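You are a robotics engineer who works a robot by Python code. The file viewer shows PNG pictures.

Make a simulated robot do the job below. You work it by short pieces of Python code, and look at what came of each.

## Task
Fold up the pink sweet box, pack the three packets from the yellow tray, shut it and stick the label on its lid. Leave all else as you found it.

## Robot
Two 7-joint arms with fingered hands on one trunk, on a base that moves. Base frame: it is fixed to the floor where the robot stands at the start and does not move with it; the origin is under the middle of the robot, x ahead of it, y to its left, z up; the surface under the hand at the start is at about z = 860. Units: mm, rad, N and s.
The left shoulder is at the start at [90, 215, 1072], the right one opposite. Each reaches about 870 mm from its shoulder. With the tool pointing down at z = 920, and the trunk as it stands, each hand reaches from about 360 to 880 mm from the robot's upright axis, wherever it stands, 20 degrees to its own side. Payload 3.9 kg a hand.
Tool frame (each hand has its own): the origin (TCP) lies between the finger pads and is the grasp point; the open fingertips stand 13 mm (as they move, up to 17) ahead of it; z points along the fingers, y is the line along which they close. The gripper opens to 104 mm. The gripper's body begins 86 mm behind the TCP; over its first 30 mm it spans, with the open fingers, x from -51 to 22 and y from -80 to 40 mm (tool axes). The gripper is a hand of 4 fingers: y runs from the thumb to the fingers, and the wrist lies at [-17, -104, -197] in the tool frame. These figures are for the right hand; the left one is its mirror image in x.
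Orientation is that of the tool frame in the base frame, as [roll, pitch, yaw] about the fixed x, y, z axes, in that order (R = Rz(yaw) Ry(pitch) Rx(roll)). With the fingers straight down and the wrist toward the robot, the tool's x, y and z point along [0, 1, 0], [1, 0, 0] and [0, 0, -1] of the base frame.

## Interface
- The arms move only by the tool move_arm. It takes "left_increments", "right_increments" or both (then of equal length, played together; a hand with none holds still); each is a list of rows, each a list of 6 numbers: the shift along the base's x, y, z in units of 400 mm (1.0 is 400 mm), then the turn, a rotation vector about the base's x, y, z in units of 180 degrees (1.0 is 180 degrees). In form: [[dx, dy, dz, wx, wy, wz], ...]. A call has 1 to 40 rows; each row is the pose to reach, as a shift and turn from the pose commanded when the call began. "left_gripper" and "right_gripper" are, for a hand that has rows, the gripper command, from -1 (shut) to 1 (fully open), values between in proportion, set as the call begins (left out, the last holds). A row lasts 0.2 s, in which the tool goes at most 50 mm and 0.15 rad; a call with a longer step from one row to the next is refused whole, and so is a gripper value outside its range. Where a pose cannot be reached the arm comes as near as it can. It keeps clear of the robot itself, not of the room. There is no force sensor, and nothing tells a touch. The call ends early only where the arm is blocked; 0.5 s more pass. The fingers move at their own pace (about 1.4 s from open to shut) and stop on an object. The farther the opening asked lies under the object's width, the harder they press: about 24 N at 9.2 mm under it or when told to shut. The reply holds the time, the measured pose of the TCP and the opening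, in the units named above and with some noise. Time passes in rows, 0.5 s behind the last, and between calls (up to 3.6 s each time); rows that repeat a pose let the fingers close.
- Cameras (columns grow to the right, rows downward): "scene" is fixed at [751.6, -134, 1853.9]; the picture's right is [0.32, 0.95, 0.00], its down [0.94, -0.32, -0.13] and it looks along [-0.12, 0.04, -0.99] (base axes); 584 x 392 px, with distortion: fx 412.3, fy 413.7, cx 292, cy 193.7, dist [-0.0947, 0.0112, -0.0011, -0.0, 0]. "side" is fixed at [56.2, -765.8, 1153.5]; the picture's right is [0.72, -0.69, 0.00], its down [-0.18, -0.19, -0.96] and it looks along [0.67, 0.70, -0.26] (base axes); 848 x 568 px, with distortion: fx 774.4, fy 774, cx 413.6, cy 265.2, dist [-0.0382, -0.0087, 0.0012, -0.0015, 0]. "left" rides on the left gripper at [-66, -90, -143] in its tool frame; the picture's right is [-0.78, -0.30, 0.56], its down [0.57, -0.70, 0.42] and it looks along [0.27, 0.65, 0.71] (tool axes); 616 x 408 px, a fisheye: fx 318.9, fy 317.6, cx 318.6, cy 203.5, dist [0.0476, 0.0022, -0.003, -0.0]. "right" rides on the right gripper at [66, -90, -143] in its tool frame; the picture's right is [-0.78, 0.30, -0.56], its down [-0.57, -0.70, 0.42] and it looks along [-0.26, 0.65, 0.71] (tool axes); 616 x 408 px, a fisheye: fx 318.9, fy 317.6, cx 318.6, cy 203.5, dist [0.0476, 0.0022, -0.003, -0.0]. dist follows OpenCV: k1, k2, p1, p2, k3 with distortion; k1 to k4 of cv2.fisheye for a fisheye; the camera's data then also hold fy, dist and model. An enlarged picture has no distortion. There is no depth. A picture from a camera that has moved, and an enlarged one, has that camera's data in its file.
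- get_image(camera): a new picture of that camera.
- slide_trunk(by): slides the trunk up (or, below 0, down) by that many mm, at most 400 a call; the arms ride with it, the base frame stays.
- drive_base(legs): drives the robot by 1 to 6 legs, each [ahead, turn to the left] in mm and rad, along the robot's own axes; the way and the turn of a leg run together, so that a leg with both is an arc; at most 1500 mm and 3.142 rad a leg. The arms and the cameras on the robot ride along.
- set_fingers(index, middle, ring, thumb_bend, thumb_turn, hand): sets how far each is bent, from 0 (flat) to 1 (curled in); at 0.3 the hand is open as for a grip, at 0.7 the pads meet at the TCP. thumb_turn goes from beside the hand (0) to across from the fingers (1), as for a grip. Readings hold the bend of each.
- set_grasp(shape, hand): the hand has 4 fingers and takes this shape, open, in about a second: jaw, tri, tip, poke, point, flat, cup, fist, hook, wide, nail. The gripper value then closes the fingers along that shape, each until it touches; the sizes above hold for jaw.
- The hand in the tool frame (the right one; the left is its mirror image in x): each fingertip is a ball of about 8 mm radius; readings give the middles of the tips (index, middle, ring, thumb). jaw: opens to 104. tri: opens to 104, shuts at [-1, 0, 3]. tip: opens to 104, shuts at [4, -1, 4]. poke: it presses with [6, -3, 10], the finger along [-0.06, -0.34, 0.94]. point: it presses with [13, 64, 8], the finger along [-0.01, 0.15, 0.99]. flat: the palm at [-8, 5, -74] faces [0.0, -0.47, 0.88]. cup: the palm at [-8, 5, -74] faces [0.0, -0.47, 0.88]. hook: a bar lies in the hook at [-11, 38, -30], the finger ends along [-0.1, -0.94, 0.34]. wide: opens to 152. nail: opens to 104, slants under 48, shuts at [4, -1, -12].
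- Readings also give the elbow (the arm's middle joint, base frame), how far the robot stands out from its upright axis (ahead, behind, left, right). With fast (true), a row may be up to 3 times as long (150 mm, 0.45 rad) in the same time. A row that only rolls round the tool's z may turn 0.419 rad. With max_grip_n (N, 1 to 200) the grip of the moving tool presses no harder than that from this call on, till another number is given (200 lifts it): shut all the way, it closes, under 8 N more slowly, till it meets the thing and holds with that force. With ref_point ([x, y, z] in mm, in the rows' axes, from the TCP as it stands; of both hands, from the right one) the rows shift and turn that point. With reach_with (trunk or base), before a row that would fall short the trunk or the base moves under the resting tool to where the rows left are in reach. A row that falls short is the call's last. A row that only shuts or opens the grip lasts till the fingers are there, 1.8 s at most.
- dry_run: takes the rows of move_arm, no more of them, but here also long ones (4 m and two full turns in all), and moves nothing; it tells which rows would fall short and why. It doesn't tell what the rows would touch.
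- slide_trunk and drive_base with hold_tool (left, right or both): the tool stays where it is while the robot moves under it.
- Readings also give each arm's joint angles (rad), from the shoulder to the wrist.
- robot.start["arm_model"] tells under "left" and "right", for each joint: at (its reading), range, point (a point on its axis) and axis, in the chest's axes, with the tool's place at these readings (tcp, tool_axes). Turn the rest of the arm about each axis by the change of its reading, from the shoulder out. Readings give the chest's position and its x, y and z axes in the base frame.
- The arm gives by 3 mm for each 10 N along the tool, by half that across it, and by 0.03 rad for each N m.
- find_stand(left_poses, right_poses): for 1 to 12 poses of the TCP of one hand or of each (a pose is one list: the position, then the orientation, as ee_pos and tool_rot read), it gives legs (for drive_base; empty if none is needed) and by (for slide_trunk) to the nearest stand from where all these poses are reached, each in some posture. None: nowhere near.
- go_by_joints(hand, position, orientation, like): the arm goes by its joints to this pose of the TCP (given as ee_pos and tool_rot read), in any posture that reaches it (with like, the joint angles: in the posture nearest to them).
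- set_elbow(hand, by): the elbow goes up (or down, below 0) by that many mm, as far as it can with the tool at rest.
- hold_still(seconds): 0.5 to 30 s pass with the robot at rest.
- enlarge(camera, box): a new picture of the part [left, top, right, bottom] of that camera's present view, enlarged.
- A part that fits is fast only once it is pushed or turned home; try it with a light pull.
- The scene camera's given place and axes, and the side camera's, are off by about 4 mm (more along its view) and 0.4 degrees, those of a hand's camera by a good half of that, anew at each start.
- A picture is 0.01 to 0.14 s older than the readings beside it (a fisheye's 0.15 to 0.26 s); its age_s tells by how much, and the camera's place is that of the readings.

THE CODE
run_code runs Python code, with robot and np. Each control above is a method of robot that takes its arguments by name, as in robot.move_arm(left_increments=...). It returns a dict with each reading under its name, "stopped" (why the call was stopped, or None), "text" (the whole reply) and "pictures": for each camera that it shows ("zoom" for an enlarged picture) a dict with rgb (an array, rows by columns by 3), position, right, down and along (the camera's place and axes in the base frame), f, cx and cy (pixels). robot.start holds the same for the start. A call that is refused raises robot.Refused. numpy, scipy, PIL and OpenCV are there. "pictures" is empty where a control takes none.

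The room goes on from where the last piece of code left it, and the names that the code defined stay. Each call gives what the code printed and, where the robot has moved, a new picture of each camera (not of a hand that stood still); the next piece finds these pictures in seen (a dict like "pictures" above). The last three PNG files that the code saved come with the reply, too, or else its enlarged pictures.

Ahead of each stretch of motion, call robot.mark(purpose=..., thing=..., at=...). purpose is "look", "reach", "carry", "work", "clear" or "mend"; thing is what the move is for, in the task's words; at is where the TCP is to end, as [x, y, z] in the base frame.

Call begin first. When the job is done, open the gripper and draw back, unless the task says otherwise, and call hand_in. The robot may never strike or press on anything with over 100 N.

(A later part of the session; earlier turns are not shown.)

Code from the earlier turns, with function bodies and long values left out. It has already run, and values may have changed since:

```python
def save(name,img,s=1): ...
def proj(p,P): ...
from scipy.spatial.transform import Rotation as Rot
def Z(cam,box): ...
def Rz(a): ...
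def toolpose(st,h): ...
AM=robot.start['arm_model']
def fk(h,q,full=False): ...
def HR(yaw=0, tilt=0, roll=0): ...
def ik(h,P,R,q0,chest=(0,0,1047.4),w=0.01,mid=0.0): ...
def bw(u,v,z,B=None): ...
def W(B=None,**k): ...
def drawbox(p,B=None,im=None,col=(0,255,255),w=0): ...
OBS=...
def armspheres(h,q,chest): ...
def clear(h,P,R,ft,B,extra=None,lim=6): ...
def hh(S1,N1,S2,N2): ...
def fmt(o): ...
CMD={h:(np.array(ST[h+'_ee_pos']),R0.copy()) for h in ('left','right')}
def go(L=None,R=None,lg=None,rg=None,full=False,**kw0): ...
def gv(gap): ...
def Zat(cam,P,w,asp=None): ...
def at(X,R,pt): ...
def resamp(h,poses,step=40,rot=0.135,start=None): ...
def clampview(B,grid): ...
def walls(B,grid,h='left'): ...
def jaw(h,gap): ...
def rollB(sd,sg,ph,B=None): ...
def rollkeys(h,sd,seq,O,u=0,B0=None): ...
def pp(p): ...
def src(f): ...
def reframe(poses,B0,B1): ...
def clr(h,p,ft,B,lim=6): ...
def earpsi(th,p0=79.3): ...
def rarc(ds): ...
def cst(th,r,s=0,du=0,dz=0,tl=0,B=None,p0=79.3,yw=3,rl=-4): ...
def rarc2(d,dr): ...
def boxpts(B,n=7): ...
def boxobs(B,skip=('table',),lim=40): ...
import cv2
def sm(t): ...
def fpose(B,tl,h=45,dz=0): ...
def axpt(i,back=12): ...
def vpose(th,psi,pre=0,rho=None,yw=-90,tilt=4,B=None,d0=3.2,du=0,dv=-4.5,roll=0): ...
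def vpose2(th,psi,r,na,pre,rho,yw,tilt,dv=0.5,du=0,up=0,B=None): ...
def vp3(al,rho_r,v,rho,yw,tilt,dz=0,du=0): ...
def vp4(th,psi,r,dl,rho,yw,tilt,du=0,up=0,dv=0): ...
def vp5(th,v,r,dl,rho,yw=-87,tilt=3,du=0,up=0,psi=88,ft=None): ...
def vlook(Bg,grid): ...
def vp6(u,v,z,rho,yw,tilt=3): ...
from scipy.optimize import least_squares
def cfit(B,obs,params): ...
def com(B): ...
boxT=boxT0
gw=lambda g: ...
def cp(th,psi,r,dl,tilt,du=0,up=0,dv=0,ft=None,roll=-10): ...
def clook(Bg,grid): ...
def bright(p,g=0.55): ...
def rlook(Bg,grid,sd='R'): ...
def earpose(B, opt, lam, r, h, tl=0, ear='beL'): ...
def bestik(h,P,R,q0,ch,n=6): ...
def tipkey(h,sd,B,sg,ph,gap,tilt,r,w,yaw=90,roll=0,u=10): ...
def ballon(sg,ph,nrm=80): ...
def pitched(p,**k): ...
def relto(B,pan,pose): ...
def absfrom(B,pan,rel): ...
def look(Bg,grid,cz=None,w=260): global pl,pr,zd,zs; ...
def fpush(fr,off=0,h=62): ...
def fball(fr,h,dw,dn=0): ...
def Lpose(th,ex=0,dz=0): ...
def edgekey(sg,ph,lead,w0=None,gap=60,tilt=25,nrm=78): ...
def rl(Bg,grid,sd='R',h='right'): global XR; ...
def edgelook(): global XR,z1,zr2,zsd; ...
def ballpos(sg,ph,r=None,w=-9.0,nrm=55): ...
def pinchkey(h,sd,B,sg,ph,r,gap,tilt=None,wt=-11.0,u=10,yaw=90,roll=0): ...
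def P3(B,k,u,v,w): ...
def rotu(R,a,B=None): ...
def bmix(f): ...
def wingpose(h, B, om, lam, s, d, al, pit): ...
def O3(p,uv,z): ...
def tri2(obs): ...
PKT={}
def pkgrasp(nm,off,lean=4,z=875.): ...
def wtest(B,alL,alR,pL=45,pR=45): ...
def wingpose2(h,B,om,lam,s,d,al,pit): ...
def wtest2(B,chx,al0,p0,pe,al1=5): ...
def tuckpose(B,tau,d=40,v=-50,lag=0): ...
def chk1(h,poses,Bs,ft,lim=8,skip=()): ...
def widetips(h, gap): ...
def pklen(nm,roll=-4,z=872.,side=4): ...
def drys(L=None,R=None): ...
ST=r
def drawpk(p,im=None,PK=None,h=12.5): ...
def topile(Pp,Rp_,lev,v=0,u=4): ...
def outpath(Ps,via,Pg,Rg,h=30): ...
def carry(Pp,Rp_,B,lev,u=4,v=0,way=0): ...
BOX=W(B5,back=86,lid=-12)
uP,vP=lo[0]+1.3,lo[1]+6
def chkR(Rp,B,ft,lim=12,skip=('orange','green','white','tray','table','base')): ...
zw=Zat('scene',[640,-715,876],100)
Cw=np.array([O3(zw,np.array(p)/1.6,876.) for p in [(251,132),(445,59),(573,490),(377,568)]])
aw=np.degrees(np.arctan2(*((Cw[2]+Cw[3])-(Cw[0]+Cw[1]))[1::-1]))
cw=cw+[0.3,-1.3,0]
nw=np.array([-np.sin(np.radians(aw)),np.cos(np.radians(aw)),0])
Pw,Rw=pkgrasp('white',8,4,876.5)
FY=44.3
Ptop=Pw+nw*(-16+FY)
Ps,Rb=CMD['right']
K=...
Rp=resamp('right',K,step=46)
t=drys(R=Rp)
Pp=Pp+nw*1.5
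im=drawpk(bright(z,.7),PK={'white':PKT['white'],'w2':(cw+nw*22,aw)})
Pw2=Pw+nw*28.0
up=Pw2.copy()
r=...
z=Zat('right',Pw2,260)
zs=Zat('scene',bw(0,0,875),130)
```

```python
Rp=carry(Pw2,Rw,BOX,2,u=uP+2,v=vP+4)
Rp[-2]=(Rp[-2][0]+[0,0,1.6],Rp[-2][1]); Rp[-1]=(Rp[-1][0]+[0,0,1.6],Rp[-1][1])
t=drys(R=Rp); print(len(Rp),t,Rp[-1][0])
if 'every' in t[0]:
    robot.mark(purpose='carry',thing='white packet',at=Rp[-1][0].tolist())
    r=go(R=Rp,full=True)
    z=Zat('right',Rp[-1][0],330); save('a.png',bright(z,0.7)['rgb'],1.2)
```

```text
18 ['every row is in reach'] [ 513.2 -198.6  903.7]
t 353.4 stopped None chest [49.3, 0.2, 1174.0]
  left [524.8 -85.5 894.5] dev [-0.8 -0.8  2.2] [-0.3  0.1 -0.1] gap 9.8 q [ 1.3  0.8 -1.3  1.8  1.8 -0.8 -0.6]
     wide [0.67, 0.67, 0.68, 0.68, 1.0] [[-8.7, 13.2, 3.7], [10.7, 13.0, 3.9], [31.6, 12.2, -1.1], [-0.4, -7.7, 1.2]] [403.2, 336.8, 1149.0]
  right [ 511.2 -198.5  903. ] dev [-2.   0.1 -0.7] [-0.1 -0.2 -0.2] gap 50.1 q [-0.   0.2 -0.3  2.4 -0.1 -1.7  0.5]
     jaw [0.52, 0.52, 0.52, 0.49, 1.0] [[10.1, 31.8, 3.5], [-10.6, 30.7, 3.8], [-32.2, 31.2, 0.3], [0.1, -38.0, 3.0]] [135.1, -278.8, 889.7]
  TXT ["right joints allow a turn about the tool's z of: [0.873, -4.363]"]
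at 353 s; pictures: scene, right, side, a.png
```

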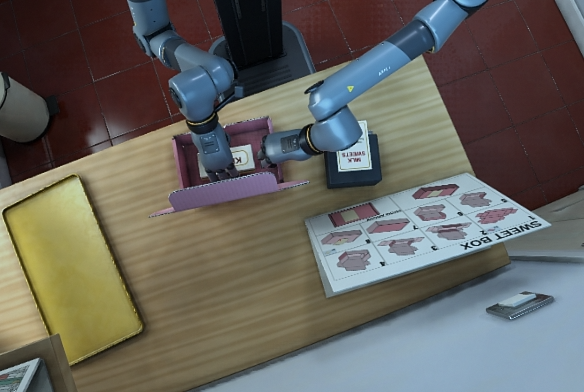

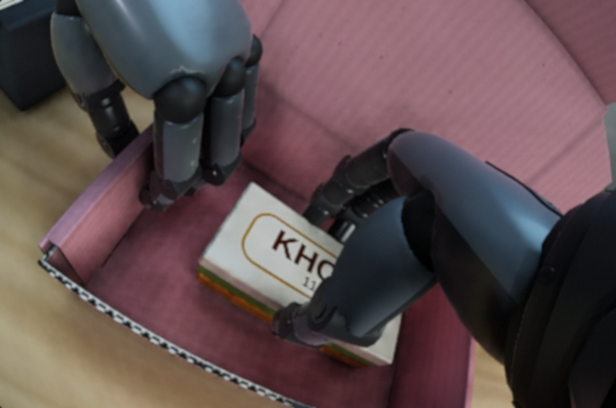

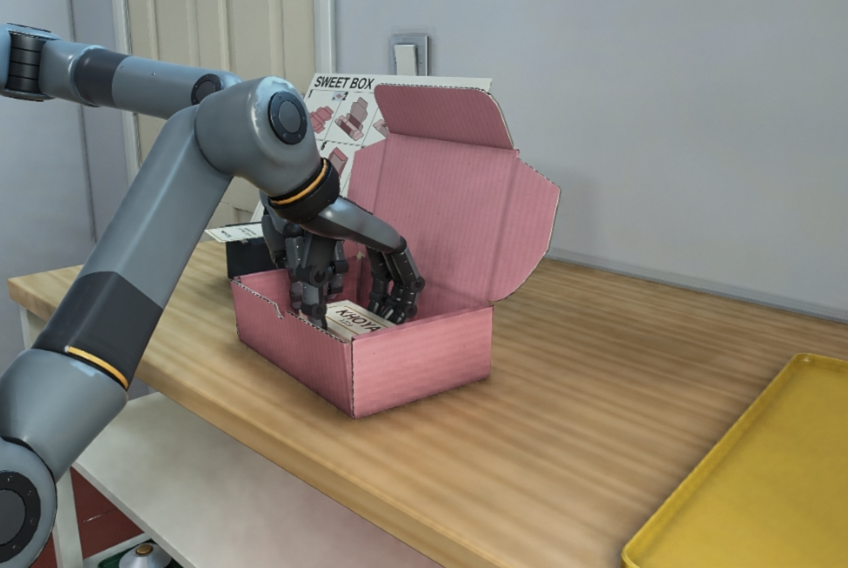

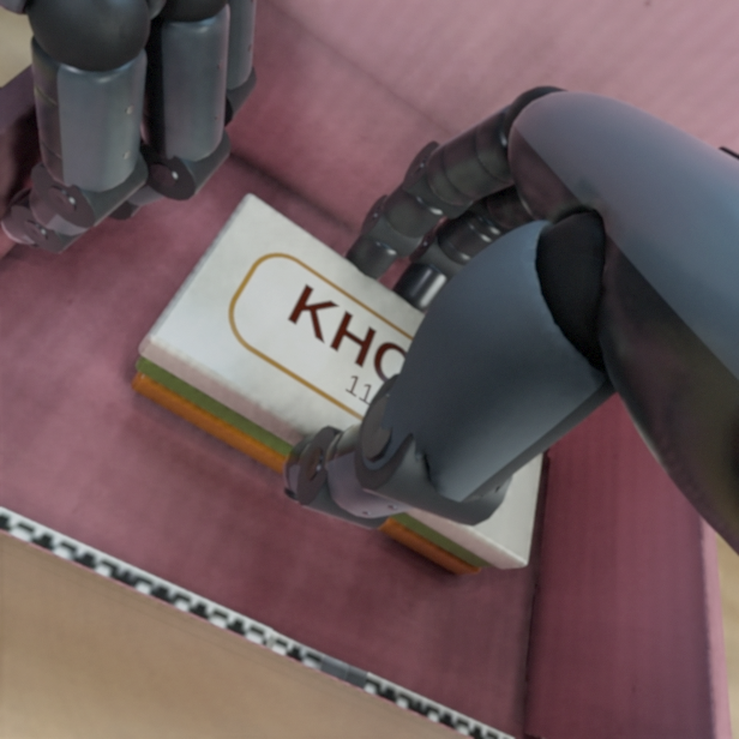

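```python
def drawobs(p,keys,im=None):
    im=np.ascontiguousarray(p['rgb'].copy() if im is None else im)
    import itertools
    for k in keys:
        c,R,h=OBS[k]; V=np.array(list(itertools.product((-1,1),repeat=3)))
        for i in range(8):
            for j in range(i):
                if np.abs(V[i]-V[j]).sum()==2:
                    X=c+(np.linspace(V[i],V[j],8)*h)@R.T
                    cv2.polylines(im,[(proj(p,X)*16).astype(np.int32)],False,(255,255,0),1,cv2.LINE_AA,4)
    return im
zs=Z('scene',[230,80,560,302]); zd=Z('side',[150,40,600,342])
save('a.png',drawobs(zs,['card','block','label'],drawbox(zs,BOX)),1.7); save('b.png',drawobs(zd,['card','block','label'],drawbox(zd,BOX)),1.2)
```

```text
at 353 s; pictures: a.png, b.png
```

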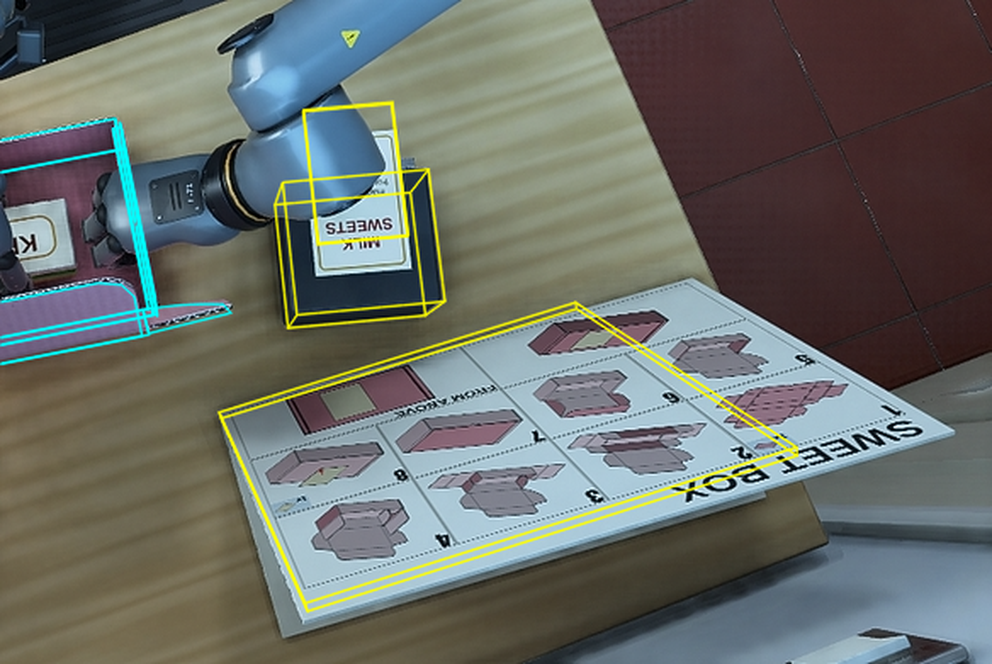

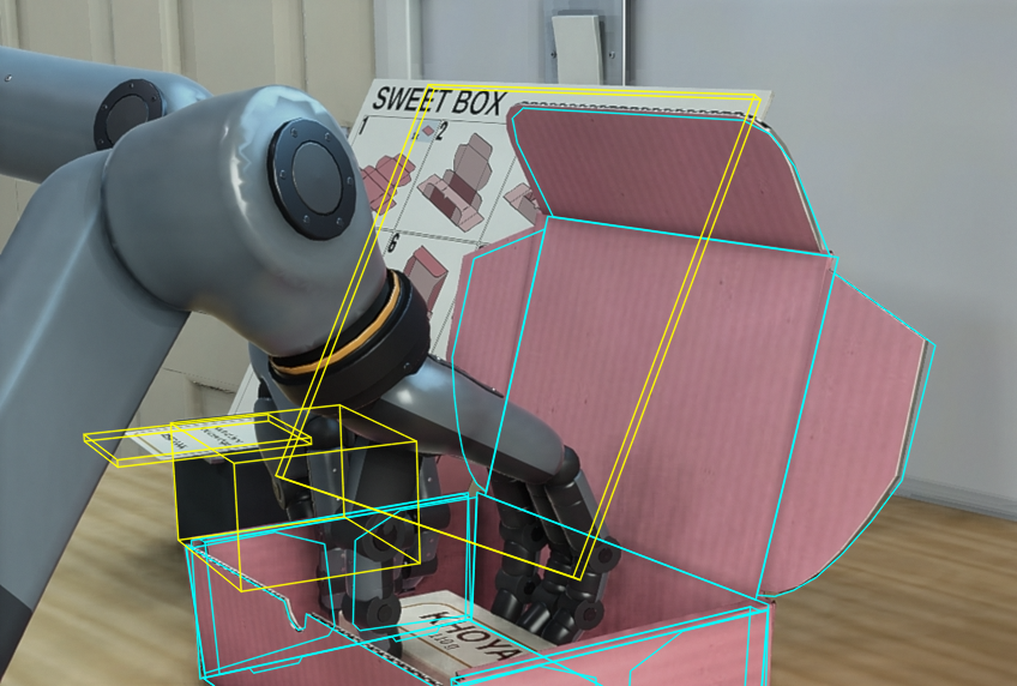

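```python
TL=tri2([(zs,np.array([954,433])/1.7),(zd,np.array([373,79])/1.2)]); TR=tri2([(zs,np.array([306,625])/1.7),(zd,np.array([772,93])/1.2)])
BL=O3(zs,np.array([692,278])/1.7,860.); BR=O3(zs,np.array([222,414])/1.7,860.)
print(TL,TR,BL,BR)
ey=(TL+BL-TR-BR); w_=np.linalg.norm(ey)/2; ey/=np.linalg.norm(ey); e3=(TL+TR-BL-BR); h_=np.linalg.norm(e3)/2; e3/=np.linalg.norm(e3); e3-=ey*(e3@ey); e3/=np.linalg.norm(e3)
OBS['card']=((TL+TR+BL+BR)/4,np.c_[np.cross(ey,e3),ey,e3],np.array([3,w_/2,h_/2]))
OBS['label']=(np.array([577.,89,935]),OBS['label'][1],OBS['label'][2])
for k in ('green','white','orange'): OBS.pop(k)
OBS['pile']=(bw(-1,-8,883.5),Rz(np.radians(BOX['yaw'])),np.array([29,65,20.5]))
B6=look(W(BOX),[{'x':(4,2),'y':(4,2),'yaw':(2,1)},{'back':(4,2),'lid':(6,2)},{'wingR':(6,3),'wingL':(6,3)},{'tuck':(6,3)},{'front':(4,2)}])
```

```text
[ 871.6  338.3 1125.4] [ 849.3  -80.8 1124.4] [721.  349.6 860. ] [698.9 -70.3 860. ]
gfit {'x': 511.9, 'y': -199.6, 'yaw': -7.2, 'back': 84.4, 'lid': -8.1, 'wingR': -2.3, 'wingL': 0.0, 'tuck': 44.1, 'front': 85.8} 875
at 353 s; pictures: a.png, b.png, c.png
```

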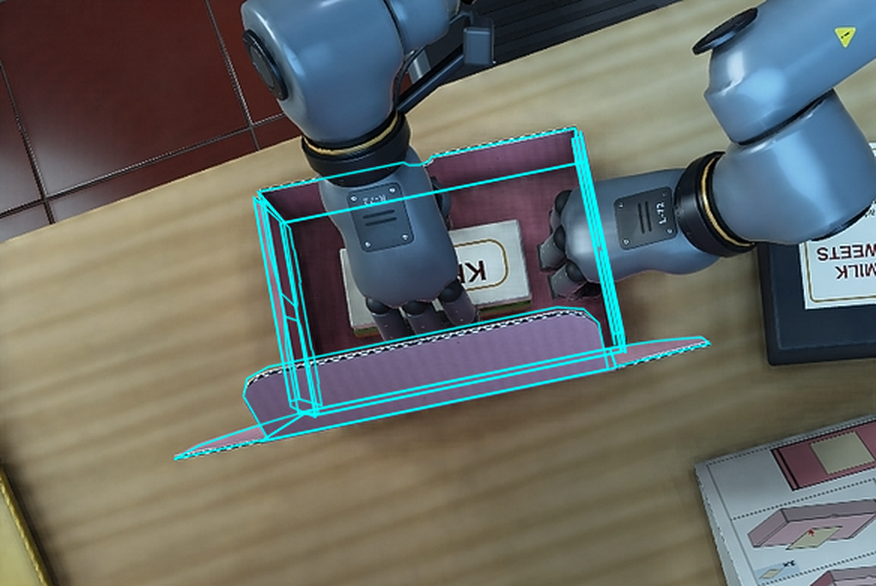

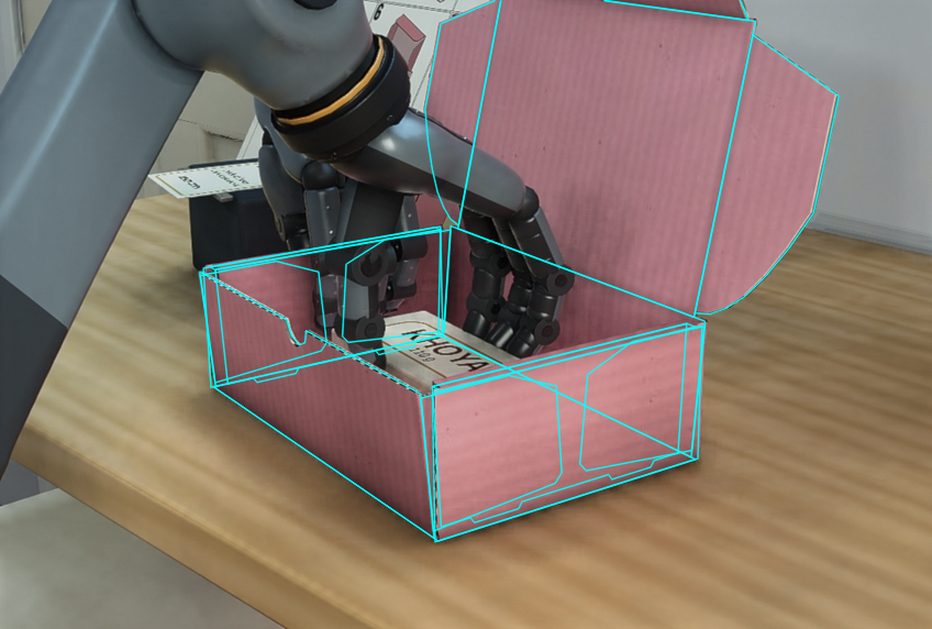

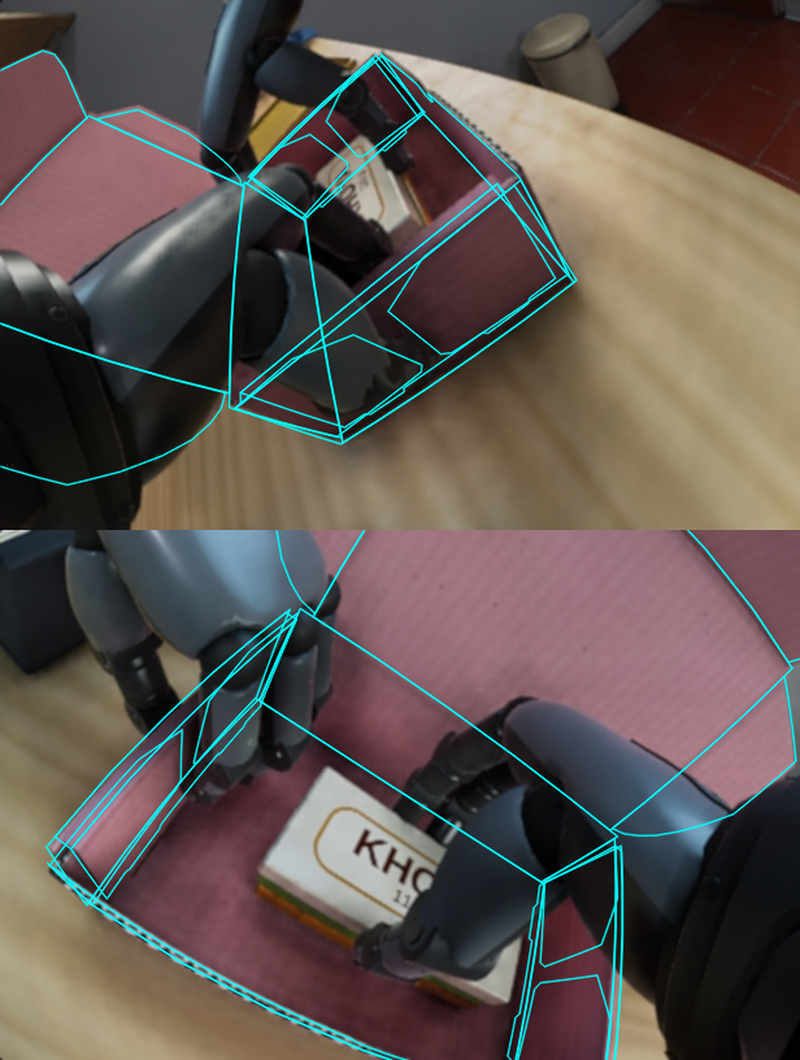

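```python
BOX=dict(B6)
def wp3(h,B,om,lam,s,d,lead,p,tw=0,dv=0):
    sd='L' if h=='left' else 'R'; sv=1 if sd=='L' else -1
    Bk=W(B,**{'wing'+sd:om,'lid':lam+90-B['back']}); Rw_,t=boxT(Bk)['wing'+sd]
    es=Rw_[:,0]; ed=Rw_[:,1]*sv; ni=Rw_[:,2]     # ni: inner normal
    X=Rw_@np.array([143+s,sv*(105.3+d),0])+t
    l=np.radians(lead); ed2=ed*np.cos(l)+ni*np.sin(l); n2=ni*np.cos(l)-ed*np.sin(l)
    a=np.radians(p); z=-ed2*np.cos(a)-es*np.sin(a); y=n2
    R=np.c_[np.cross(y,z),y,z]
    if tw: R=R@Rz(np.radians(tw*sv))
    return at(X,R,[0,0,3.5])
ch=np.array(ST['chest position'])
def wscan(B,KS,seeds,gap=3,lim=10,s=96,d=42):
    qs=dict(seeds)
    for (om,lam,lead,p) in KS:
        Bk=W(B,wingL=om,wingR=om,lid=lam+90-B['back']); SS=[]; st=f'{om,lam,lead,p}'
        for h in ('left','right'):
            P,R=wp3(h,B,om,lam,s,d,lead,p)
            q,e,a,PP=ik(h,P,R,qs[h],ch,0.01); qs[h]=q
            o,S,N=clear(h,P,R,jaw(h,gap),Bk,armspheres(h,q,ch),lim); SS+=[S,N]
            st+=f'\n   {h[0]} {q.round(1)}'+(f' IK{e:.0f}/{a:.2f}' if e>1 or a>.02 else '')+''.join(f' {k[0]}/{k[1]}:{v:.0f}' for k,v in o.items() if not (k[1].startswith('wing') and ('tip' in k[0] or v>-1)))
        print(st,'HH',round(hh(*SS)[0]))
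seeds={'left':np.array([1.,.5,-.5,1.5,1.9,-1.6,-2.1]),'right':np.array([1,.6,-1,1.7,1.9,-1.1,-1.1])}
wscan(BOX,[(0,-14,15,40),(20,-12,20,40),(45,-8,15,40),(70,-4,8,40),(93,0,0,40),(93,25,0,48),(93,48,0,58)],seeds)
```

```text
(0, -14, 15, 40)
   l [ 1.3  0.3 -0.5  0.8  2.  -1.9 -2.3]
   r [ 1.4  1.3 -1.4  1.   2.8 -2.  -2.8] IK14/0.06 HH 242
(20, -12, 20, 40)
   l [ 0.9  0.4 -0.4  1.6  1.8 -1.5 -1.7] ring/wingL:-1
   r [ 1.2  1.6 -1.2  1.4  2.8 -1.6 -2.5] ring/wingR:-1 HH 230
(45, -8, 15, 40)
   l [ 0.7  0.5 -0.5  2.   1.4 -1.3 -1.3]
   r [ 1.6  1.9 -1.7  1.8  2.8 -1.1 -2.4] HH 202
(70, -4, 8, 40)
   l [ 0.6  0.4 -0.6  2.2  0.8 -1.3 -0.9]
   r [ 1.5  2.1 -1.6  2.2  2.6 -0.6 -2.1] HH 160
(93, 0, 0, 40)
   l [ 0.6  0.3 -0.8  2.2  0.3 -1.3 -0.6]
   r [ 0.8  2.3 -0.9  2.5  2.6 -0.1 -1.8] HH 114
(93, 25, 0, 48)
   l [ 0.3  0.4 -1.   2.3 -0.2 -1.  -0.7]
   r [ 1.8  2.4 -2.2  2.5  2.8 -0.2 -2.7] IK19/0.04 HH 115
(93, 48, 0, 58)
   l [ 0.1  0.4 -1.1  2.2 -0.6 -0.6 -0.6] ring/lid:10 ringtip/lid:9 ring/tuck:-1 palm/tuck:2
   r [ 2.   2.5 -2.5  2.5  2.8 -0.1 -3. ] IK27/0.10 ring/lid:10 ringtip/lid:9 ring/tuck:-1 palm/tuck:2 HH 117
at 353 s; pictures: none, as the robot has not moved
```

```python
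import time
rgR=np.array(AM['right']['range'])
def margin(h,q):
    rg=np.array(AM[h]['range']); return np.minimum(q-rg[:,0],rg[:,1]-q)
def pathik(h,poses,q0,ch,mid=0.15):
    q=np.array(q0,float); Q=[]; E=0
    for i,(P,R) in enumerate(poses):
        for k in range(3 if i==0 else 1): q,e,a,PP=ik(h,P,R,q,ch,0.02,mid)
        q,e,a,PP=ik(h,P,R,q,ch,0.004)
        Q.append(q); E=max(E,e+a*200)
    return np.array(Q),E
def wpath(h,B,lam0,lead0,p0,pe,lame=48,n=2):
    KS=np.array([(0,lam0,lead0,p0),(25,lam0*.7,lead0,p0),(60,max(lam0*.3,0),8,p0),(93,max(5,lam0),0,p0),(93,25,0,(p0+pe)/2),(93,lame,0,pe)],float)
    out=[]
    for a,b in zip(KS[:-1],KS[1:]):
        for f in np.arange(n)/n: k=a+(b-a)*f; out.append(wp3(h,B,k[0],k[1],96,42,k[2],k[3]))
    k=KS[-1]; out.append(wp3(h,B,k[0],k[1],96,42,k[2],k[3])); return out
SD=[[.5,1.1,-.2,1.1,-1,1.9,.3],[1,.6,-1,1.7,1.9,-1.1,-1.1],[.8,.5,.5,1.2,-1.9,1.6,1.],[1.,.5,.5,1.2,1.3,-1.9,-2.]]
t0=time.time()
for pos in ((512,-200,-7),(512,-200,-25),(500,-150,-7),(500,-150,-22),(530,-150,-20),(490,-120,-15)):
    Bq=W(BOX,x=pos[0],y=pos[1],yaw=pos[2])
    for lam0,lead0,p0,pe in ((-14,15,40,58),(-14,20,25,55)):
        poses=wpath('right',Bq,lam0,lead0,p0,pe); res=[]
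        for sd in SD:
            Q,E=pathik('right',poses,sd,ch); res.append((round(E,1),-round(min(margin('right',q).min() for q in Q),2),Q[0].round(1).tolist(),Q[-1].round(1).tolist()))
        res.sort(key=lambda t:(max(t[0],1),t[1])); print(pos,(lam0,lead0,p0,pe),res[0])
print(time.time()-t0)
```

```text
(512, -200, -7) (-14, 15, 40, 58) (np.float64(26.1), np.float64(-0.02), [1.4, 1.3, -1.5, 1.0, 2.8, -2.0, -2.8], [-0.9, 0.9, 0.1, 2.4, -0.2, 0.2, -0.6])
(512, -200, -7) (-14, 20, 25, 55) (np.float64(7.3), np.float64(-0.02), [1.0, 1.3, -1.0, 0.9, 2.8, -2.0, -2.8], [-0.9, 0.9, 0.1, 2.4, -0.2, 0.2, -0.6])
(512, -200, -25) (-14, 15, 40, 58) (np.float64(18.9), np.float64(-0.02), [0.5, 1.3, -0.4, 1.1, -0.7, 1.9, 0.5], [-1.0, 0.8, 0.1, 2.4, -1.8, -0.1, 1.1])
(512, -200, -25) (-14, 20, 25, 55) (np.float64(9.8), np.float64(-0.02), [0.2, 1.3, -0.2, 1.2, -0.5, 1.7, 0.4], [-1.0, 1.2, 0.0, 2.4, -1.6, -0.6, 1.0])
(500, -150, -7) (-14, 15, 40, 58) (np.float64(3.7), np.float64(-0.02), [1.2, 1.2, -1.5, 0.9, -0.3, 2.0, 0.1], [0.7, 2.0, -1.7, 2.4, -1.7, -0.8, 1.5])
(500, -150, -7) (-14, 20, 25, 55) (np.float64(0.0), np.float64(-0.05), [0.7, 1.1, -0.6, 1.0, -0.6, 2.0, 0.3], [-0.9, 0.7, -0.0, 2.4, -0.8, 0.3, -0.2])
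(500, -150, -22) (-14, 15, 40, 58) (np.float64(43.5), np.float64(-0.02), [0.5, 1.3, -0.4, 1.3, -0.6, 1.8, 0.5], [-1.0, 0.3, -0.1, 2.5, -1.6, 0.2, 0.4])
(500, -150, -22) (-14, 20, 25, 55) (np.float64(28.1), np.float64(-0.02), [0.2, 1.3, -0.2, 1.4, -0.6, 1.7, 0.4], [-1.1, 2.5, 0.0, 2.5, -1.0, -1.6, 1.3])
(530, -150, -20) (-14, 15, 40, 58) (np.float64(14.3), np.float64(-0.02), [0.7, 1.2, -0.5, 1.0, -0.7, 1.9, 0.5], [-0.8, 0.3, 0.0, 2.4, -1.8, 0.3, 0.7])
(530, -150, -20) (-14, 20, 25, 55) (np.float64(0.0), np.float64(-0.02), [0.4, 1.2, -0.4, 1.2, -0.6, 1.7, 0.4], [-1.1, 2.4, 0.1, 2.4, -1.0, -1.4, 1.3])
(490, -120, -15) (-14, 15, 40, 58) (np.float64(34.4), np.float64(-0.02), [0.6, 1.2, -0.5, 1.2, -0.7, 1.9, 0.5], [-0.9, 0.4, -0.1, 2.5, -1.5, 0.3, 0.3])
(490, -120, -15) (-14, 20, 25, 55) (np.float64(19.9), np.float64(-0.02), [0.4, 1.2, -0.3, 1.3, -0.6, 1.7, 0.4], [-1.1, 2.5, 0.0, 2.5, -1.1, -1.5, 1.3])
13.509103775024414
at 353 s; pictures: none, as the robot has not moved
```

```python
def wkeys(lam0,lead0,lag,p0,pe,lame=44,n=2):
    KS=np.array([(0,lam0,lead0,p0),(25,lam0*.7,lead0*.75,p0),(60,max(lam0*.3,0),(lead0-lag)*.2,p0+2),(93,max(6,lam0),-lag,p0+6),(93,25,-lag,(p0+6+pe)/2),(93,lame,-lag,pe)],float)
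    out=[]
    for a,b in zip(KS[:-1],KS[1:]):
        for f in np.arange(n)/n: out.append(a+(b-a)*f)
    return out+[KS[-1]]
t0=time.time()
for pos in ((512,-200,-7),(512,-200,-18),(495,-170,-12),(490,-190,-15)):
    Bq=W(BOX,x=pos[0],y=pos[1],yaw=pos[2])
    for kk in ((-14,25,20,25,50),(-14,28,22,12,42),(-14,20,20,12,42)):
        poses=[wp3('right',Bq,k[0],k[1],96,43,k[2],k[3]) for k in wkeys(*kk)]; res=[]
        for sd in SD[:3]:
            Q,E=pathik('right',poses,sd,ch); res.append((round(float(E),1),-round(float(min(margin('right',q).min() for q in Q)),2),Q[0].round(1).tolist(),Q[-1].round(1).tolist()))
        res.sort(key=lambda t:(max(t[0],1),t[1])); print(pos,kk,res[0])
print(time.time()-t0)
```

```text
(512, -200, -7) (-14, 25, 20, 25, 50) (0.0, -0.02, [0.8, 1.2, -0.8, 0.8, -0.5, 2.0, 0.2], [-0.8, 0.9, 0.2, 2.2, -0.8, 0.6, -0.1])
(512, -200, -7) (-14, 28, 22, 12, 42) (0.0, -0.07, [0.5, 1.1, -0.4, 0.9, -0.6, 1.9, 0.2], [-0.8, 0.8, 0.2, 2.2, -0.7, 0.7, -0.3])
(512, -200, -7) (-14, 20, 20, 12, 42) (7.0, -0.02, [1.1, 1.3, -1.7, 0.9, 0.1, 2.0, -0.2], [1.1, 2.1, -2.1, 2.5, 1.0, 0.8, -1.7])
(512, -200, -18) (-14, 25, 20, 25, 50) (0.0, -0.15, [0.3, 1.2, -0.3, 1.1, -0.6, 1.8, 0.4], [-0.9, 0.8, 0.2, 2.4, -0.9, 0.4, -0.0])
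(512, -200, -18) (-14, 28, 22, 12, 42) (0.0, -0.2, [0.2, 1.2, -0.1, 1.2, -0.5, 1.7, 0.3], [-0.9, 0.7, 0.2, 2.3, -0.8, 0.5, -0.3])
(512, -200, -18) (-14, 20, 20, 12, 42) (0.0, -0.14, [0.3, 1.1, -0.3, 1.0, -0.5, 1.9, 0.2], [-0.9, 0.7, 0.1, 2.3, -0.8, 0.4, -0.4])
(495, -170, -12) (-14, 25, 20, 25, 50) (0.0, -0.15, [0.4, 1.2, -0.4, 1.1, -0.6, 1.8, 0.4], [-0.9, 0.8, 0.2, 2.4, -0.9, 0.4, -0.1])
(495, -170, -12) (-14, 28, 22, 12, 42) (0.0, -0.19, [0.2, 1.2, -0.2, 1.2, -0.5, 1.7, 0.3], [-0.9, 0.7, 0.1, 2.3, -0.8, 0.5, -0.4])
(495, -170, -12) (-14, 20, 20, 12, 42) (0.0, -0.12, [0.4, 1.1, -0.3, 1.1, -0.5, 1.9, 0.2], [-0.9, 0.7, 0.1, 2.3, -0.8, 0.5, -0.4])
(490, -190, -15) (-14, 25, 20, 25, 50) (0.0, -0.13, [0.3, 1.3, -0.3, 1.2, -0.6, 1.8, 0.4], [-1.0, 0.7, 0.2, 2.4, -0.9, 0.5, -0.1])
(490, -190, -15) (-14, 28, 22, 12, 42) (0.0, -0.18, [0.1, 1.2, -0.1, 1.2, -0.5, 1.7, 0.2], [-0.9, 0.7, 0.2, 2.3, -0.8, 0.6, -0.4])
(490, -190, -15) (-14, 20, 20, 12, 42) (0.0, -0.13, [0.3, 1.1, -0.2, 1.1, -0.5, 1.9, 0.2], [-0.9, 0.6, 0.2, 2.3, -0.8, 0.5, -0.4])
11.824627876281738
at 353 s; pictures: none, as the robot has not moved
```

```python
Bq=W(BOX,x=505.,y=-190.,yaw=-16.)
kk=(-14,23,20,22,48)
KW=wkeys(*kk)
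poses=[wp3('right',Bq,k[0],k[1],96,43,k[2],k[3]) for k in KW]
for sd in SD+[[.7,.4,.6,1.2,1.4,-1.8,-2.5],[.7,.2,1.,1.2,.9,-1.8,-2.5],[.3,1.2,-.3,1.1,2.5,-1.8,-2.7]]:
    Q,E=pathik('right',poses,sd,ch); print(round(float(E),1),round(float(min(margin('right',q).min() for q in Q)),2),Q[0].round(1),Q[5].round(1),Q[-1].round(1))
seeds={'left':np.array([1.,.5,-.5,1.5,1.9,-1.6,-2.1]),'right':np.array([.3,1.2,-.3,1.1,-.6,1.8,.4])}
wscan(Bq,[tuple(k.round().tolist()) for k in KW[::2]],seeds,d=43)
```

```text
0.0 0.15 [ 0.4  1.2 -0.3  1.1 -0.6  1.8  0.3] [-0.7  1.2  0.5  2.1 -0.8  0.7  0.5] [-0.9  0.8  0.2  2.4 -0.9  0.4 -0.1]
38.1 0.02 [ 0.3  0.9  0.3  1.4  2.3 -2.  -2.3] [-0.3  0.5  0.6  2.5  1.6 -1.3 -1.9] [-1.   1.1  0.5  2.5  2.4 -0.3 -3. ]
0.0 0.11 [ 0.4  1.1 -0.1  1.1 -0.7  1.9  0.4] [-0.7  1.1  0.5  2.1 -0.8  0.7  0.6] [-0.9  0.7  0.2  2.3 -0.9  0.4 -0.1]
38.1 0.02 [ 0.3  0.9  0.3  1.4  2.3 -2.  -2.3] [-0.3  0.5  0.6  2.5  1.6 -1.3 -1.9] [-1.   1.1  0.5  2.5  2.4 -0.3 -3. ]
38.1 0.02 [ 0.3  0.9  0.3  1.4  2.3 -2.  -2.3] [-0.3  0.5  0.6  2.5  1.6 -1.3 -1.9] [-1.   1.1  0.5  2.5  2.4 -0.3 -3. ]
38.1 0.02 [ 0.3  0.9  0.3  1.4  2.3 -2.  -2.3] [-0.3  0.5  0.6  2.5  1.6 -1.3 -1.9] [-1.   1.1  0.5  2.5  2.4 -0.3 -3. ]
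38.1 0.02 [ 0.3  1.   0.3  1.4  2.3 -1.9 -2.3] [-0.3  0.5  0.6  2.5  1.6 -1.3 -1.9] [-1.   1.1  0.5  2.5  2.4 -0.3 -3. ]
(0.0, -14.0, 23.0, 22.0)
   l [ 1.2  0.3 -0.4  0.8  2.  -1.8 -2.4]
   r [ 0.4  1.2 -0.3  1.1 -0.6  1.8  0.3] HH 259
(25.0, -10.0, 17.0, 22.0)
   l [ 0.8  0.4 -0.3  1.6  1.8 -1.4 -2.1]
   r [-0.1  1.2  0.2  1.6 -0.7  1.4  0.5] HH 245
(60.0, 0.0, 1.0, 24.0)
   l [ 0.5  0.4 -0.4  2.1  1.3 -1.1 -1.8]
   r [-0.5  1.   0.5  2.  -1.   1.   0.7] HH 198
(93.0, 6.0, -20.0, 28.0)
   l [ 0.4  0.3 -0.6  2.2  0.9 -1.1 -1.5]
   r [-0.6  0.9  0.5  2.2 -1.2  0.7  0.8] HH 135
(93.0, 25.0, -20.0, 38.0)
   l [ 0.2  0.4 -0.7  2.3  0.7 -0.9 -1.7]
   r [-0.7  0.7  0.4  2.3 -1.3  0.7  0.5] HH 130
(93.0, 44.0, -20.0, 48.0)
   l [ 0.   0.4 -0.8  2.3  0.6 -0.7 -1.9]
   r [-0.8  0.5  0.3  2.3 -1.3  0.7  0.1] HH 125
at 353 s; pictures: none, as the robot has not moved
```

```python
def wpre(h,B,k,out,s=96,d=43): return wp3(h,B,k[0],k[1],s,d+out,k[2],k[3])
Ps,Rb=CMD['right']; PL,RL=CMD['left']
# call 1: right out, left turns the box
KR=[(Ps+[-8,-6,42],Rb),(bw(-20,-40,966),HR(-5,4,4)),(bw(-50,-150,990),HR(8,15,0)),(np.array([440,-450,1010.]),HR(22,25,-5))]
R1=[(Ps,Rb)]*3+[(Ps+[0,0,13],Rb)]+resamp('right',KR,start=(Ps+[0,0,13],Rb),step=46)
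Lq=reframe([(PL,RL)],BOX,W(Bq,yaw=-17))[0]
n0=7; L1=[(PL,RL)]*n0+[(PL+(Lq[0]-PL)*f,Rot.from_rotvec(Rot.from_matrix(Lq[1]@RL.T).as_rotvec()*f).as_matrix()@RL) for f in (0.2,0.5,0.8,1)]
print(len(R1),len(L1),drys(L=L1,R=R1))
chkR(R1[3:],BOX,jaw('right',70),skip=('pile',))
q=np.array(ST['right_joint angles'])
for p in R1: q,e,a,PP=ik('right',p[0],p[1],q,ch,0.03)
qa=q; PreR=wpre('right',Bq,KW[0],52)
qb,E=pathik('right',[PreR],[.4,1.2,-.3,1.1,-.6,1.8,.3],ch); qb=qb[0]; print(qa.round(2),qb.round(2),E,PreR[0])
for f in np.linspace(0,1,9):
    qq=qa+(qb-qa)*f; p,r_=fk('right',qq)[:2]; p=p+ch
    o,S,N=clear('right',p,r_,jaw('right',60),Bq,armspheres('right',qq,ch),45); print(f,p.round(0),r_[:,2].round(2),fmt(o))
```

```text
11 11 ["right hand would fall short: row 6, 7, 8, 9, 10, 11 (row 6: the arm would meet the robot's body; short by 17.0 mm and 0.035 rad; another posture of th"]
0 [ 513. -199.  917.]   
1 [ 500. -214.  952.]   
2 [ 482. -248.  969.] IK!7,0.02  
3 [ 466. -287.  977.] IK!24,0.05  
4 [ 450. -325.  986.] IK!34,0.05  
5 [ 443. -366.  994.] IK!34,0.04  
6 [ 441. -408. 1002.] IK!11,0.02  
7 [ 440. -450. 1010.]   
q [ 0.2  0.1  1.1  2.4  1.  -2.  -0.7]
[ 0.2  0.1  1.1  2.4  1.  -2.  -0.7] [ 0.4  1.3 -0.5  1.  -0.5  1.9  0.2] 2.845525865101235e-07 [ 548.  -413.8 1024.9]
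0.0 [ 440. -450. 1010.] [ 0.4  0.1 -0.9] 
0.125 [ 544. -509. 1069.] [ 0.6 -0.1 -0.8] 
0.25 [ 624. -554. 1135.] [ 0.8 -0.3 -0.6] 
0.375 [ 680. -569. 1207.] [ 0.8 -0.4 -0.3] 
0.5 [ 714. -536. 1264.] [ 0.9 -0.5  0. ] 
0.625 [ 728. -463. 1275.] [ 0.9 -0.2  0.3] 
0.75 [ 714. -389. 1219.] [0.9 0.2 0.3] 
0.875 [ 656. -365. 1114.] [ 0.8  0.6 -0. ] index/tuck:33 index/lid:37 middle/tuck:41 index/wingR:43
1.0 [ 548. -414. 1025.] [ 0.5  0.8 -0.5] ringtip/wingR:27 middletip/wingR:30 ring/wingR:32 middle/wingR:35 indextip/wingR:36 index/wingR:41
at 353 s; pictures: scene, side
```

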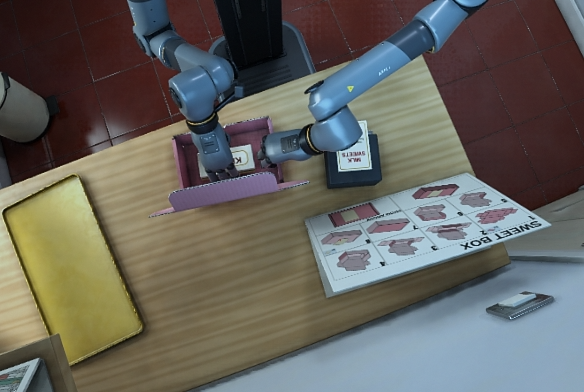

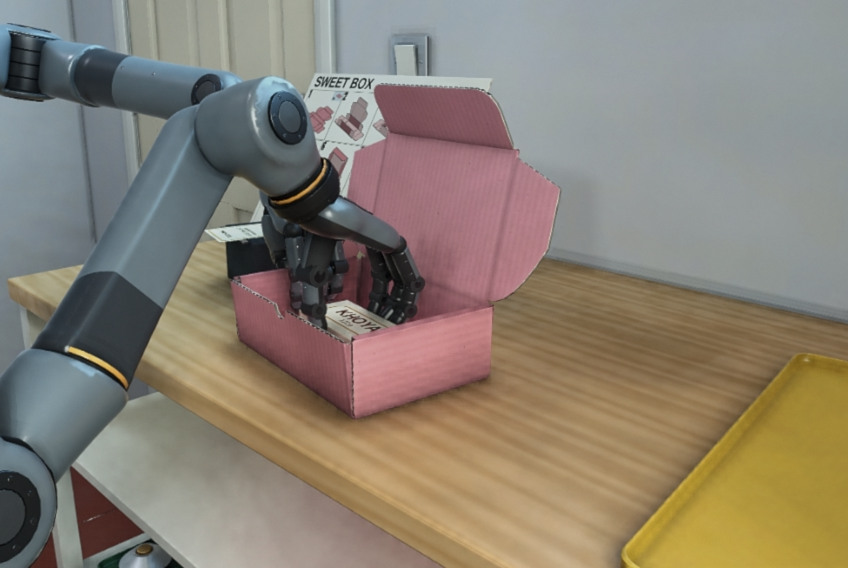

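```python
from scipy.optimize import minimize
KR=[(Ps+[-5,-6,42],Rb),(bw(-8,-35,964),HR(-7,2,4)),(bw(-10,-170,985),HR(-5,18,2))]
R1=[(Ps,Rb)]*3+[(Ps+[0,0,13],Rb)]+resamp('right',KR,start=(Ps+[0,0,13],Rb),step=46)
print(drys(R=R1))
qa,_=pathik('right',R1[-1:],[0.0,0.4,-0.2,2.3,0.1,-1.6,0.5],ch,0); qa=qa[0]; print(qa.round(2),R1[-1][0])
N=10
def unpack(x): return np.vstack([qa,x.reshape(-1,7),qb])
def resid(x):
    Q=unpack(x); F=[fk('right',q)[:2] for q in Q]; P=np.array([f[0]+ch for f in F])
    rr=[np.diff(Q,axis=0).ravel()*1.0,np.diff(P,axis=0).ravel()/110.]
    rr.append(np.concatenate([Rot.from_matrix(F[i+1][1]@F[i][1].T).as_rotvec() for i in range(len(F)-1)])*1.2)
    rr.append(np.maximum(0,P[1:-1,1]+430+np.array([45]+[0]*(len(P)-3))*-1)/30.)
    rr.append(np.maximum(0,985-P[1:-1,2])/30.)
    return np.concatenate(rr)
x0=np.linspace(qa,qb,N+1)[1:-1].ravel()
s=least_squares(resid,x0,bounds=(np.tile(rgR[:,0]+.15,N-1),np.tile(rgR[:,1]-.1,N-1)),max_nfev=40)
Qp=unpack(s.x); PathR=[]
for qq in Qp:
    p,r_=fk('right',qq)[:2]; p=p+ch; PathR.append((p,r_))
    o,S,Nn=clear('right',p,r_,jaw('right',60),Bq,armspheres('right',qq,ch),35); print(qq.round(1),p.round(0),r_[:,2].round(2),r_[:,1].round(2),fmt(o))
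```

```text
["right hand would fall short: row 7, 8, 9 (row 7: the arm would meet the robot's body; short by 25.0 mm and 0.052 rad; another posture of the arm reach"]
[ 0.5 -0.4  0.7  2.5 -0.  -1.8 -0.6] [ 480.6 -367.   985. ]
[ 0.5 -0.4  0.7  2.5 -0.  -1.8 -0.6] [ 493. -375.  985.] [ 0.3  0.  -1. ] [ 1.  -0.1  0.3] indextip/wingR:15 index/wingR:15 middle/wingR:15 middletip/wingR:19
[ 0.2 -0.2  0.5  2.4  0.1 -1.5 -0.5] [ 533. -406.  985.] [ 0.4 -0.1 -0.9] [ 0.9 -0.1  0.4] index/wingR:2 indextip/wingR:19 middle/wingR:23
[-0.  -0.   0.4  2.4  0.1 -1.1 -0.4] [ 554. -428.  985.] [ 0.5 -0.3 -0.8] [0.9 0.  0.5] index/wingR:9 palm/wingR:29 middle/wingR:32
[-0.3  0.2  0.2  2.3  0.2 -0.7 -0.3] [ 571. -430.  985.] [ 0.6 -0.4 -0.7] [0.8 0.2 0.6] index/wingR:0 palm/wingR:21 middle/wingR:22
[-0.4  0.5  0.2  2.2  0.1 -0.3 -0.1] [ 583. -430.  985.] [ 0.8 -0.4 -0.5] [0.6 0.4 0.7] index/wingR:-4 middle/wingR:13 palm/wingR:22
[-0.4  0.7  0.1  2.   0.   0.2  0. ] [ 589. -430.  986.] [ 0.9 -0.2 -0.3] [0.4 0.6 0.7] index/wingR:-3 middle/wingR:10 palm/wingR:30 ring/wingR:32
[-0.4  0.9  0.1  1.8 -0.   0.6  0.1] [ 590. -430.  989.] [ 1.  -0.  -0.2] [0.2 0.8 0.6] index/wingR:-1 middle/wingR:8 ring/wingR:28 arm/table:31 cam/table:31
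[-0.3  1.1  0.1  1.5 -0.1  1.   0.2] [ 585. -430.  995.] [ 0.9  0.2 -0.2] [-0.1  0.8  0.5] index/wingR:4 middle/wingR:9 arm/tray:21 indextip/wingR:21 ring/wingR:24 middletip/wingR:28 cam/tray:35
[-0.1  1.2 -0.1  1.3 -0.2  1.3  0.2] [ 576. -430. 1003.] [ 0.9  0.5 -0.2] [-0.3  0.8  0.4] index/wingR:9 indextip/wingR:9 middle/wingR:10 middletip/wingR:14 ring/wingR:20 ringtip/wingR:22
[ 0.1  1.3 -0.3  1.1 -0.3  1.7  0.2] [ 563. -429. 1013.] [ 0.7  0.6 -0.3] [-0.6  0.8  0.3] middletip/wingR:14 ringtip/wingR:16 middle/wingR:18 indextip/wingR:18 ring/wingR:20 index/wingR:23
[ 0.4  1.3 -0.5  1.  -0.5  1.9  0.2] [ 548. -414. 1025.] [ 0.5  0.8 -0.5] [-0.8  0.6  0.2] ringtip/wingR:27 middletip/wingR:30 ring/wingR:32
at 353 s; pictures: scene, side
```

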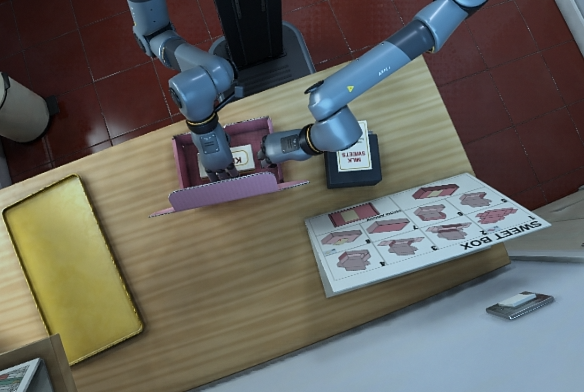

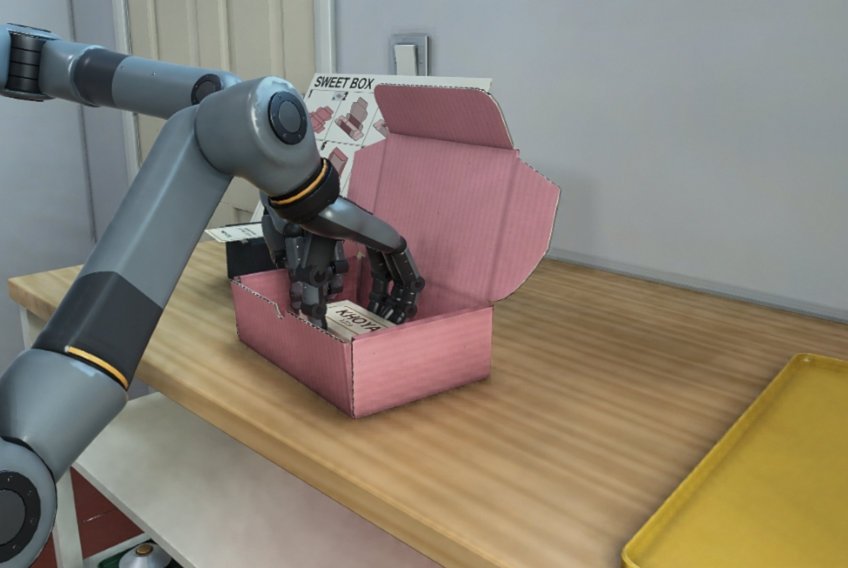

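```python
KR=[(Ps+[-5,-6,42],Rb),(bw(-8,-35,962),HR(-8,0,4)),(bw(-8,-170,966),HR(-14,0,4)),(np.array([505,-440,975.]),HR(-14,6,2))]
R1=[(Ps,Rb)]*3+[(Ps+[0,0,13],Rb)]+resamp('right',KR,start=(Ps+[0,0,13],Rb),step=46)
print(drys(R=R1))
qa,_=pathik('right',R1[-1:],[0.0,0.4,-0.1,2.2,0.2,-1.7,0.3],ch,0); qa=qa[0]; print(qa.round(2),R1[-1][0])
PreR=wpre('right',Bq,KW[0],56); qb=pathik('right',[PreR],[.4,1.2,-.3,1.1,-.6,1.8,.3],ch)[0][0]
YL=np.array([465,482,490,492,490,485,475,462,445.])
def resid(x):
    Q=unpack(x); F=[fk('right',q)[:2] for q in Q]; P=np.array([f[0]+ch for f in F])
    rr=[np.diff(Q,axis=0).ravel()*1.0,np.diff(P,axis=0).ravel()/110.]
    rr.append(np.concatenate([Rot.from_matrix(F[i+1][1]@F[i][1].T).as_rotvec() for i in range(len(F)-1)])*1.2)
    rr.append(np.maximum(0,P[1:-1,1]+YL)/20.); rr.append(np.maximum(0,np.linspace(985,1020,N-1)-P[1:-1,2])/20.)
    return np.concatenate(rr)
x0=np.clip(np.linspace(qa,qb,N+1)[1:-1],rgR[:,0]+.16,rgR[:,1]-.11).ravel()
s=least_squares(resid,x0,bounds=(np.tile(rgR[:,0]+.15,N-1),np.tile(rgR[:,1]-.1,N-1)),max_nfev=40)
Qp=unpack(s.x); PathR=[]
for qq in Qp:
    p,r_=fk('right',qq)[:2]; p=p+ch; PathR.append((p,r_))
    o,S,Nn=clear('right',p,r_,jaw('right',70),Bq,armspheres('right',qq,ch),35); o2,_,_=clear('right',p,r_,jaw('right',70),BOX,armspheres('right',qq,ch),25); print(qq.round(1),p.round(0),fmt(o),'|',fmt(o2))
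PathR[-1]=PreR
R2=resamp('right',PathR[1:],start=R1[-1],step=46,rot=0.145)
FoldR=[wp3('right',Bq,k[0],k[1],96,43,k[2],k[3]) for k in KW]
print(len(R1),len(R2),drys(R=R1+R2),drys(R=R1[3:]+R2+FoldR))
```

```text
['every row is in reach']
[-0.   0.4  0.5  2.3  0.5 -1.7  0.2] [ 505. -440.  975.]
[-0.   0.4  0.4  2.3  0.5 -1.7  0.2] [ 505. -440.  975.]  | 
[-0.2  0.5  0.4  2.3  0.4 -1.3  0.2] [ 535. -465.  985.]  | 
[-0.3  0.6  0.3  2.3  0.4 -0.9  0.2] [ 560. -482.  989.]  | 
[-0.4  0.8  0.3  2.2  0.3 -0.5  0.2] [ 580. -490.  994.]  | 
[-0.5  0.9  0.2  2.   0.2 -0.1  0.3] [ 593. -492.  998.]  | 
[-0.4  1.   0.2  1.8  0.1  0.3  0.3] [ 599. -490. 1003.]  | 
[-0.4  1.1  0.1  1.6  0.   0.7  0.3] [ 598. -485. 1007.]  | 
[-0.2  1.2  0.   1.4 -0.1  1.1  0.3] [ 591. -475. 1011.]  | 
[-0.   1.3 -0.1  1.2 -0.2  1.4  0.3] [ 578. -462. 1016.]  | 
[ 0.2  1.3 -0.3  1.  -0.3  1.7  0.3] [ 563. -445. 1020.] middletip/wingR:25 middle/wingR:29 ringtip/wingR:29 indextip/wingR:30 ring/wingR:33 index/wingR:34 | 
[ 0.4  1.3 -0.5  0.9 -0.5  2.   0.2] [ 547. -418. 1025.] ringtip/wingR:32 middletip/wingR:35 | 
10 20 ['every row is in reach'] ['right hand would fall short: row 35, 36, 37, 38 (row 35: joint 1, 4 at its end (1 is at the shoulder); short by 19.0 mm and 0.087 rad; another posture']
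at 353 s; pictures: scene, side
```

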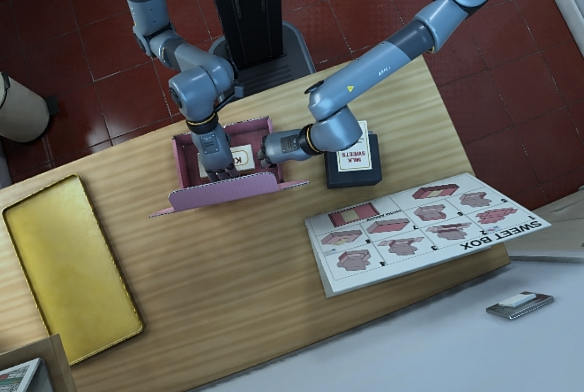

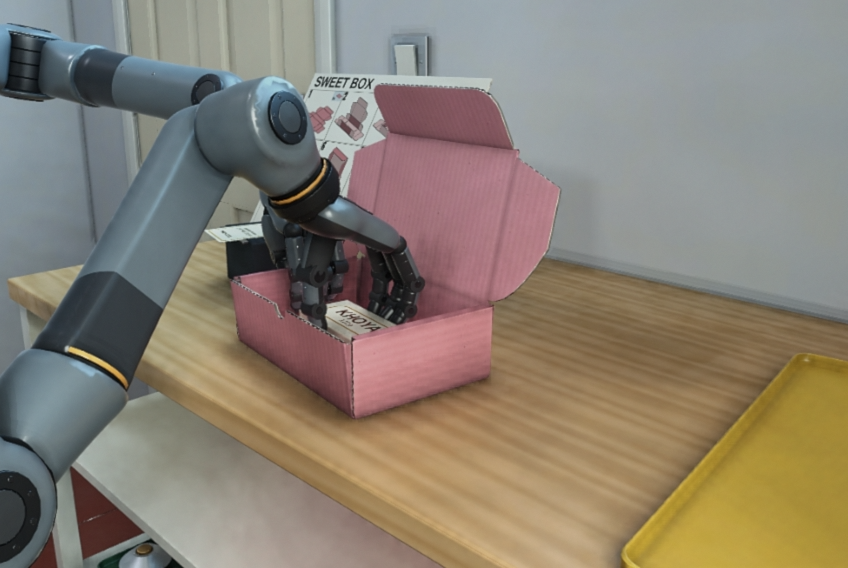

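```python
def shiftp(ps,d): return [(p+np.array(d,float),r) for p,r in ps]
for pos in ((505,-190,-16),(520,-195,-14),(512,-200,-10),(530,-190,-16)):
  Bt=W(BOX,x=pos[0],y=pos[1],yaw=pos[2])
  for kk in ((-14,23,20,22,48),(-14,24,26,18,42)):
    K_=wkeys(*kk)
    F=[wpre('right',Bt,K_[0],56)]+[wp3('right',Bt,k[0],k[1],96,43,k[2],k[3]) for k in K_]
    t=drys(R=R1[3:]+R2[:-1]+F); print(pos,kk,t[0][:120])
```

```text
(505, -190, -16) (-14, 23, 20, 22, 48) right hand would fall short: row 35, 36, 37, 38 (row 35: joint 1, 4 at its end (1 is at the shoulder); short by 19.0 mm 
(505, -190, -16) (-14, 24, 26, 18, 42) right hand would fall short: row 37, 38 (row 37: joint 1, 4, 7 at its end (1 is at the shoulder); short by 12.0 mm and 0
(520, -195, -14) (-14, 23, 20, 22, 48) right hand would fall short: row 38 (row 38: joint 4, 7 at its end (1 is at the shoulder); short by 14.0 mm and 0.07 rad
(520, -195, -14) (-14, 24, 26, 18, 42) every row is in reach
(512, -200, -10) (-14, 23, 20, 22, 48) right hand would fall short: row 27 (row 27: joint 5, 6 at its end (1 is at the shoulder); short by 5.0 mm and 0.052 rad
(512, -200, -10) (-14, 24, 26, 18, 42) right hand would fall short: row 27 (row 27: joint 6 at its end (1 is at the shoulder); short by 4.0 mm and 0.035 rad; a
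(530, -190, -16) (-14, 23, 20, 22, 48) right hand would fall short: row 38 (row 38: joint 4, 7 at its end (1 is at the shoulder); short by 19.0 mm and 0.087 ra
(530, -190, -16) (-14, 24, 26, 18, 42) right hand would fall short: row 38 (row 38: joint 4, 7 at its end (1 is at the shoulder); short by 9.0 mm and 0.052 rad
at 353 s; pictures: scene, side
```

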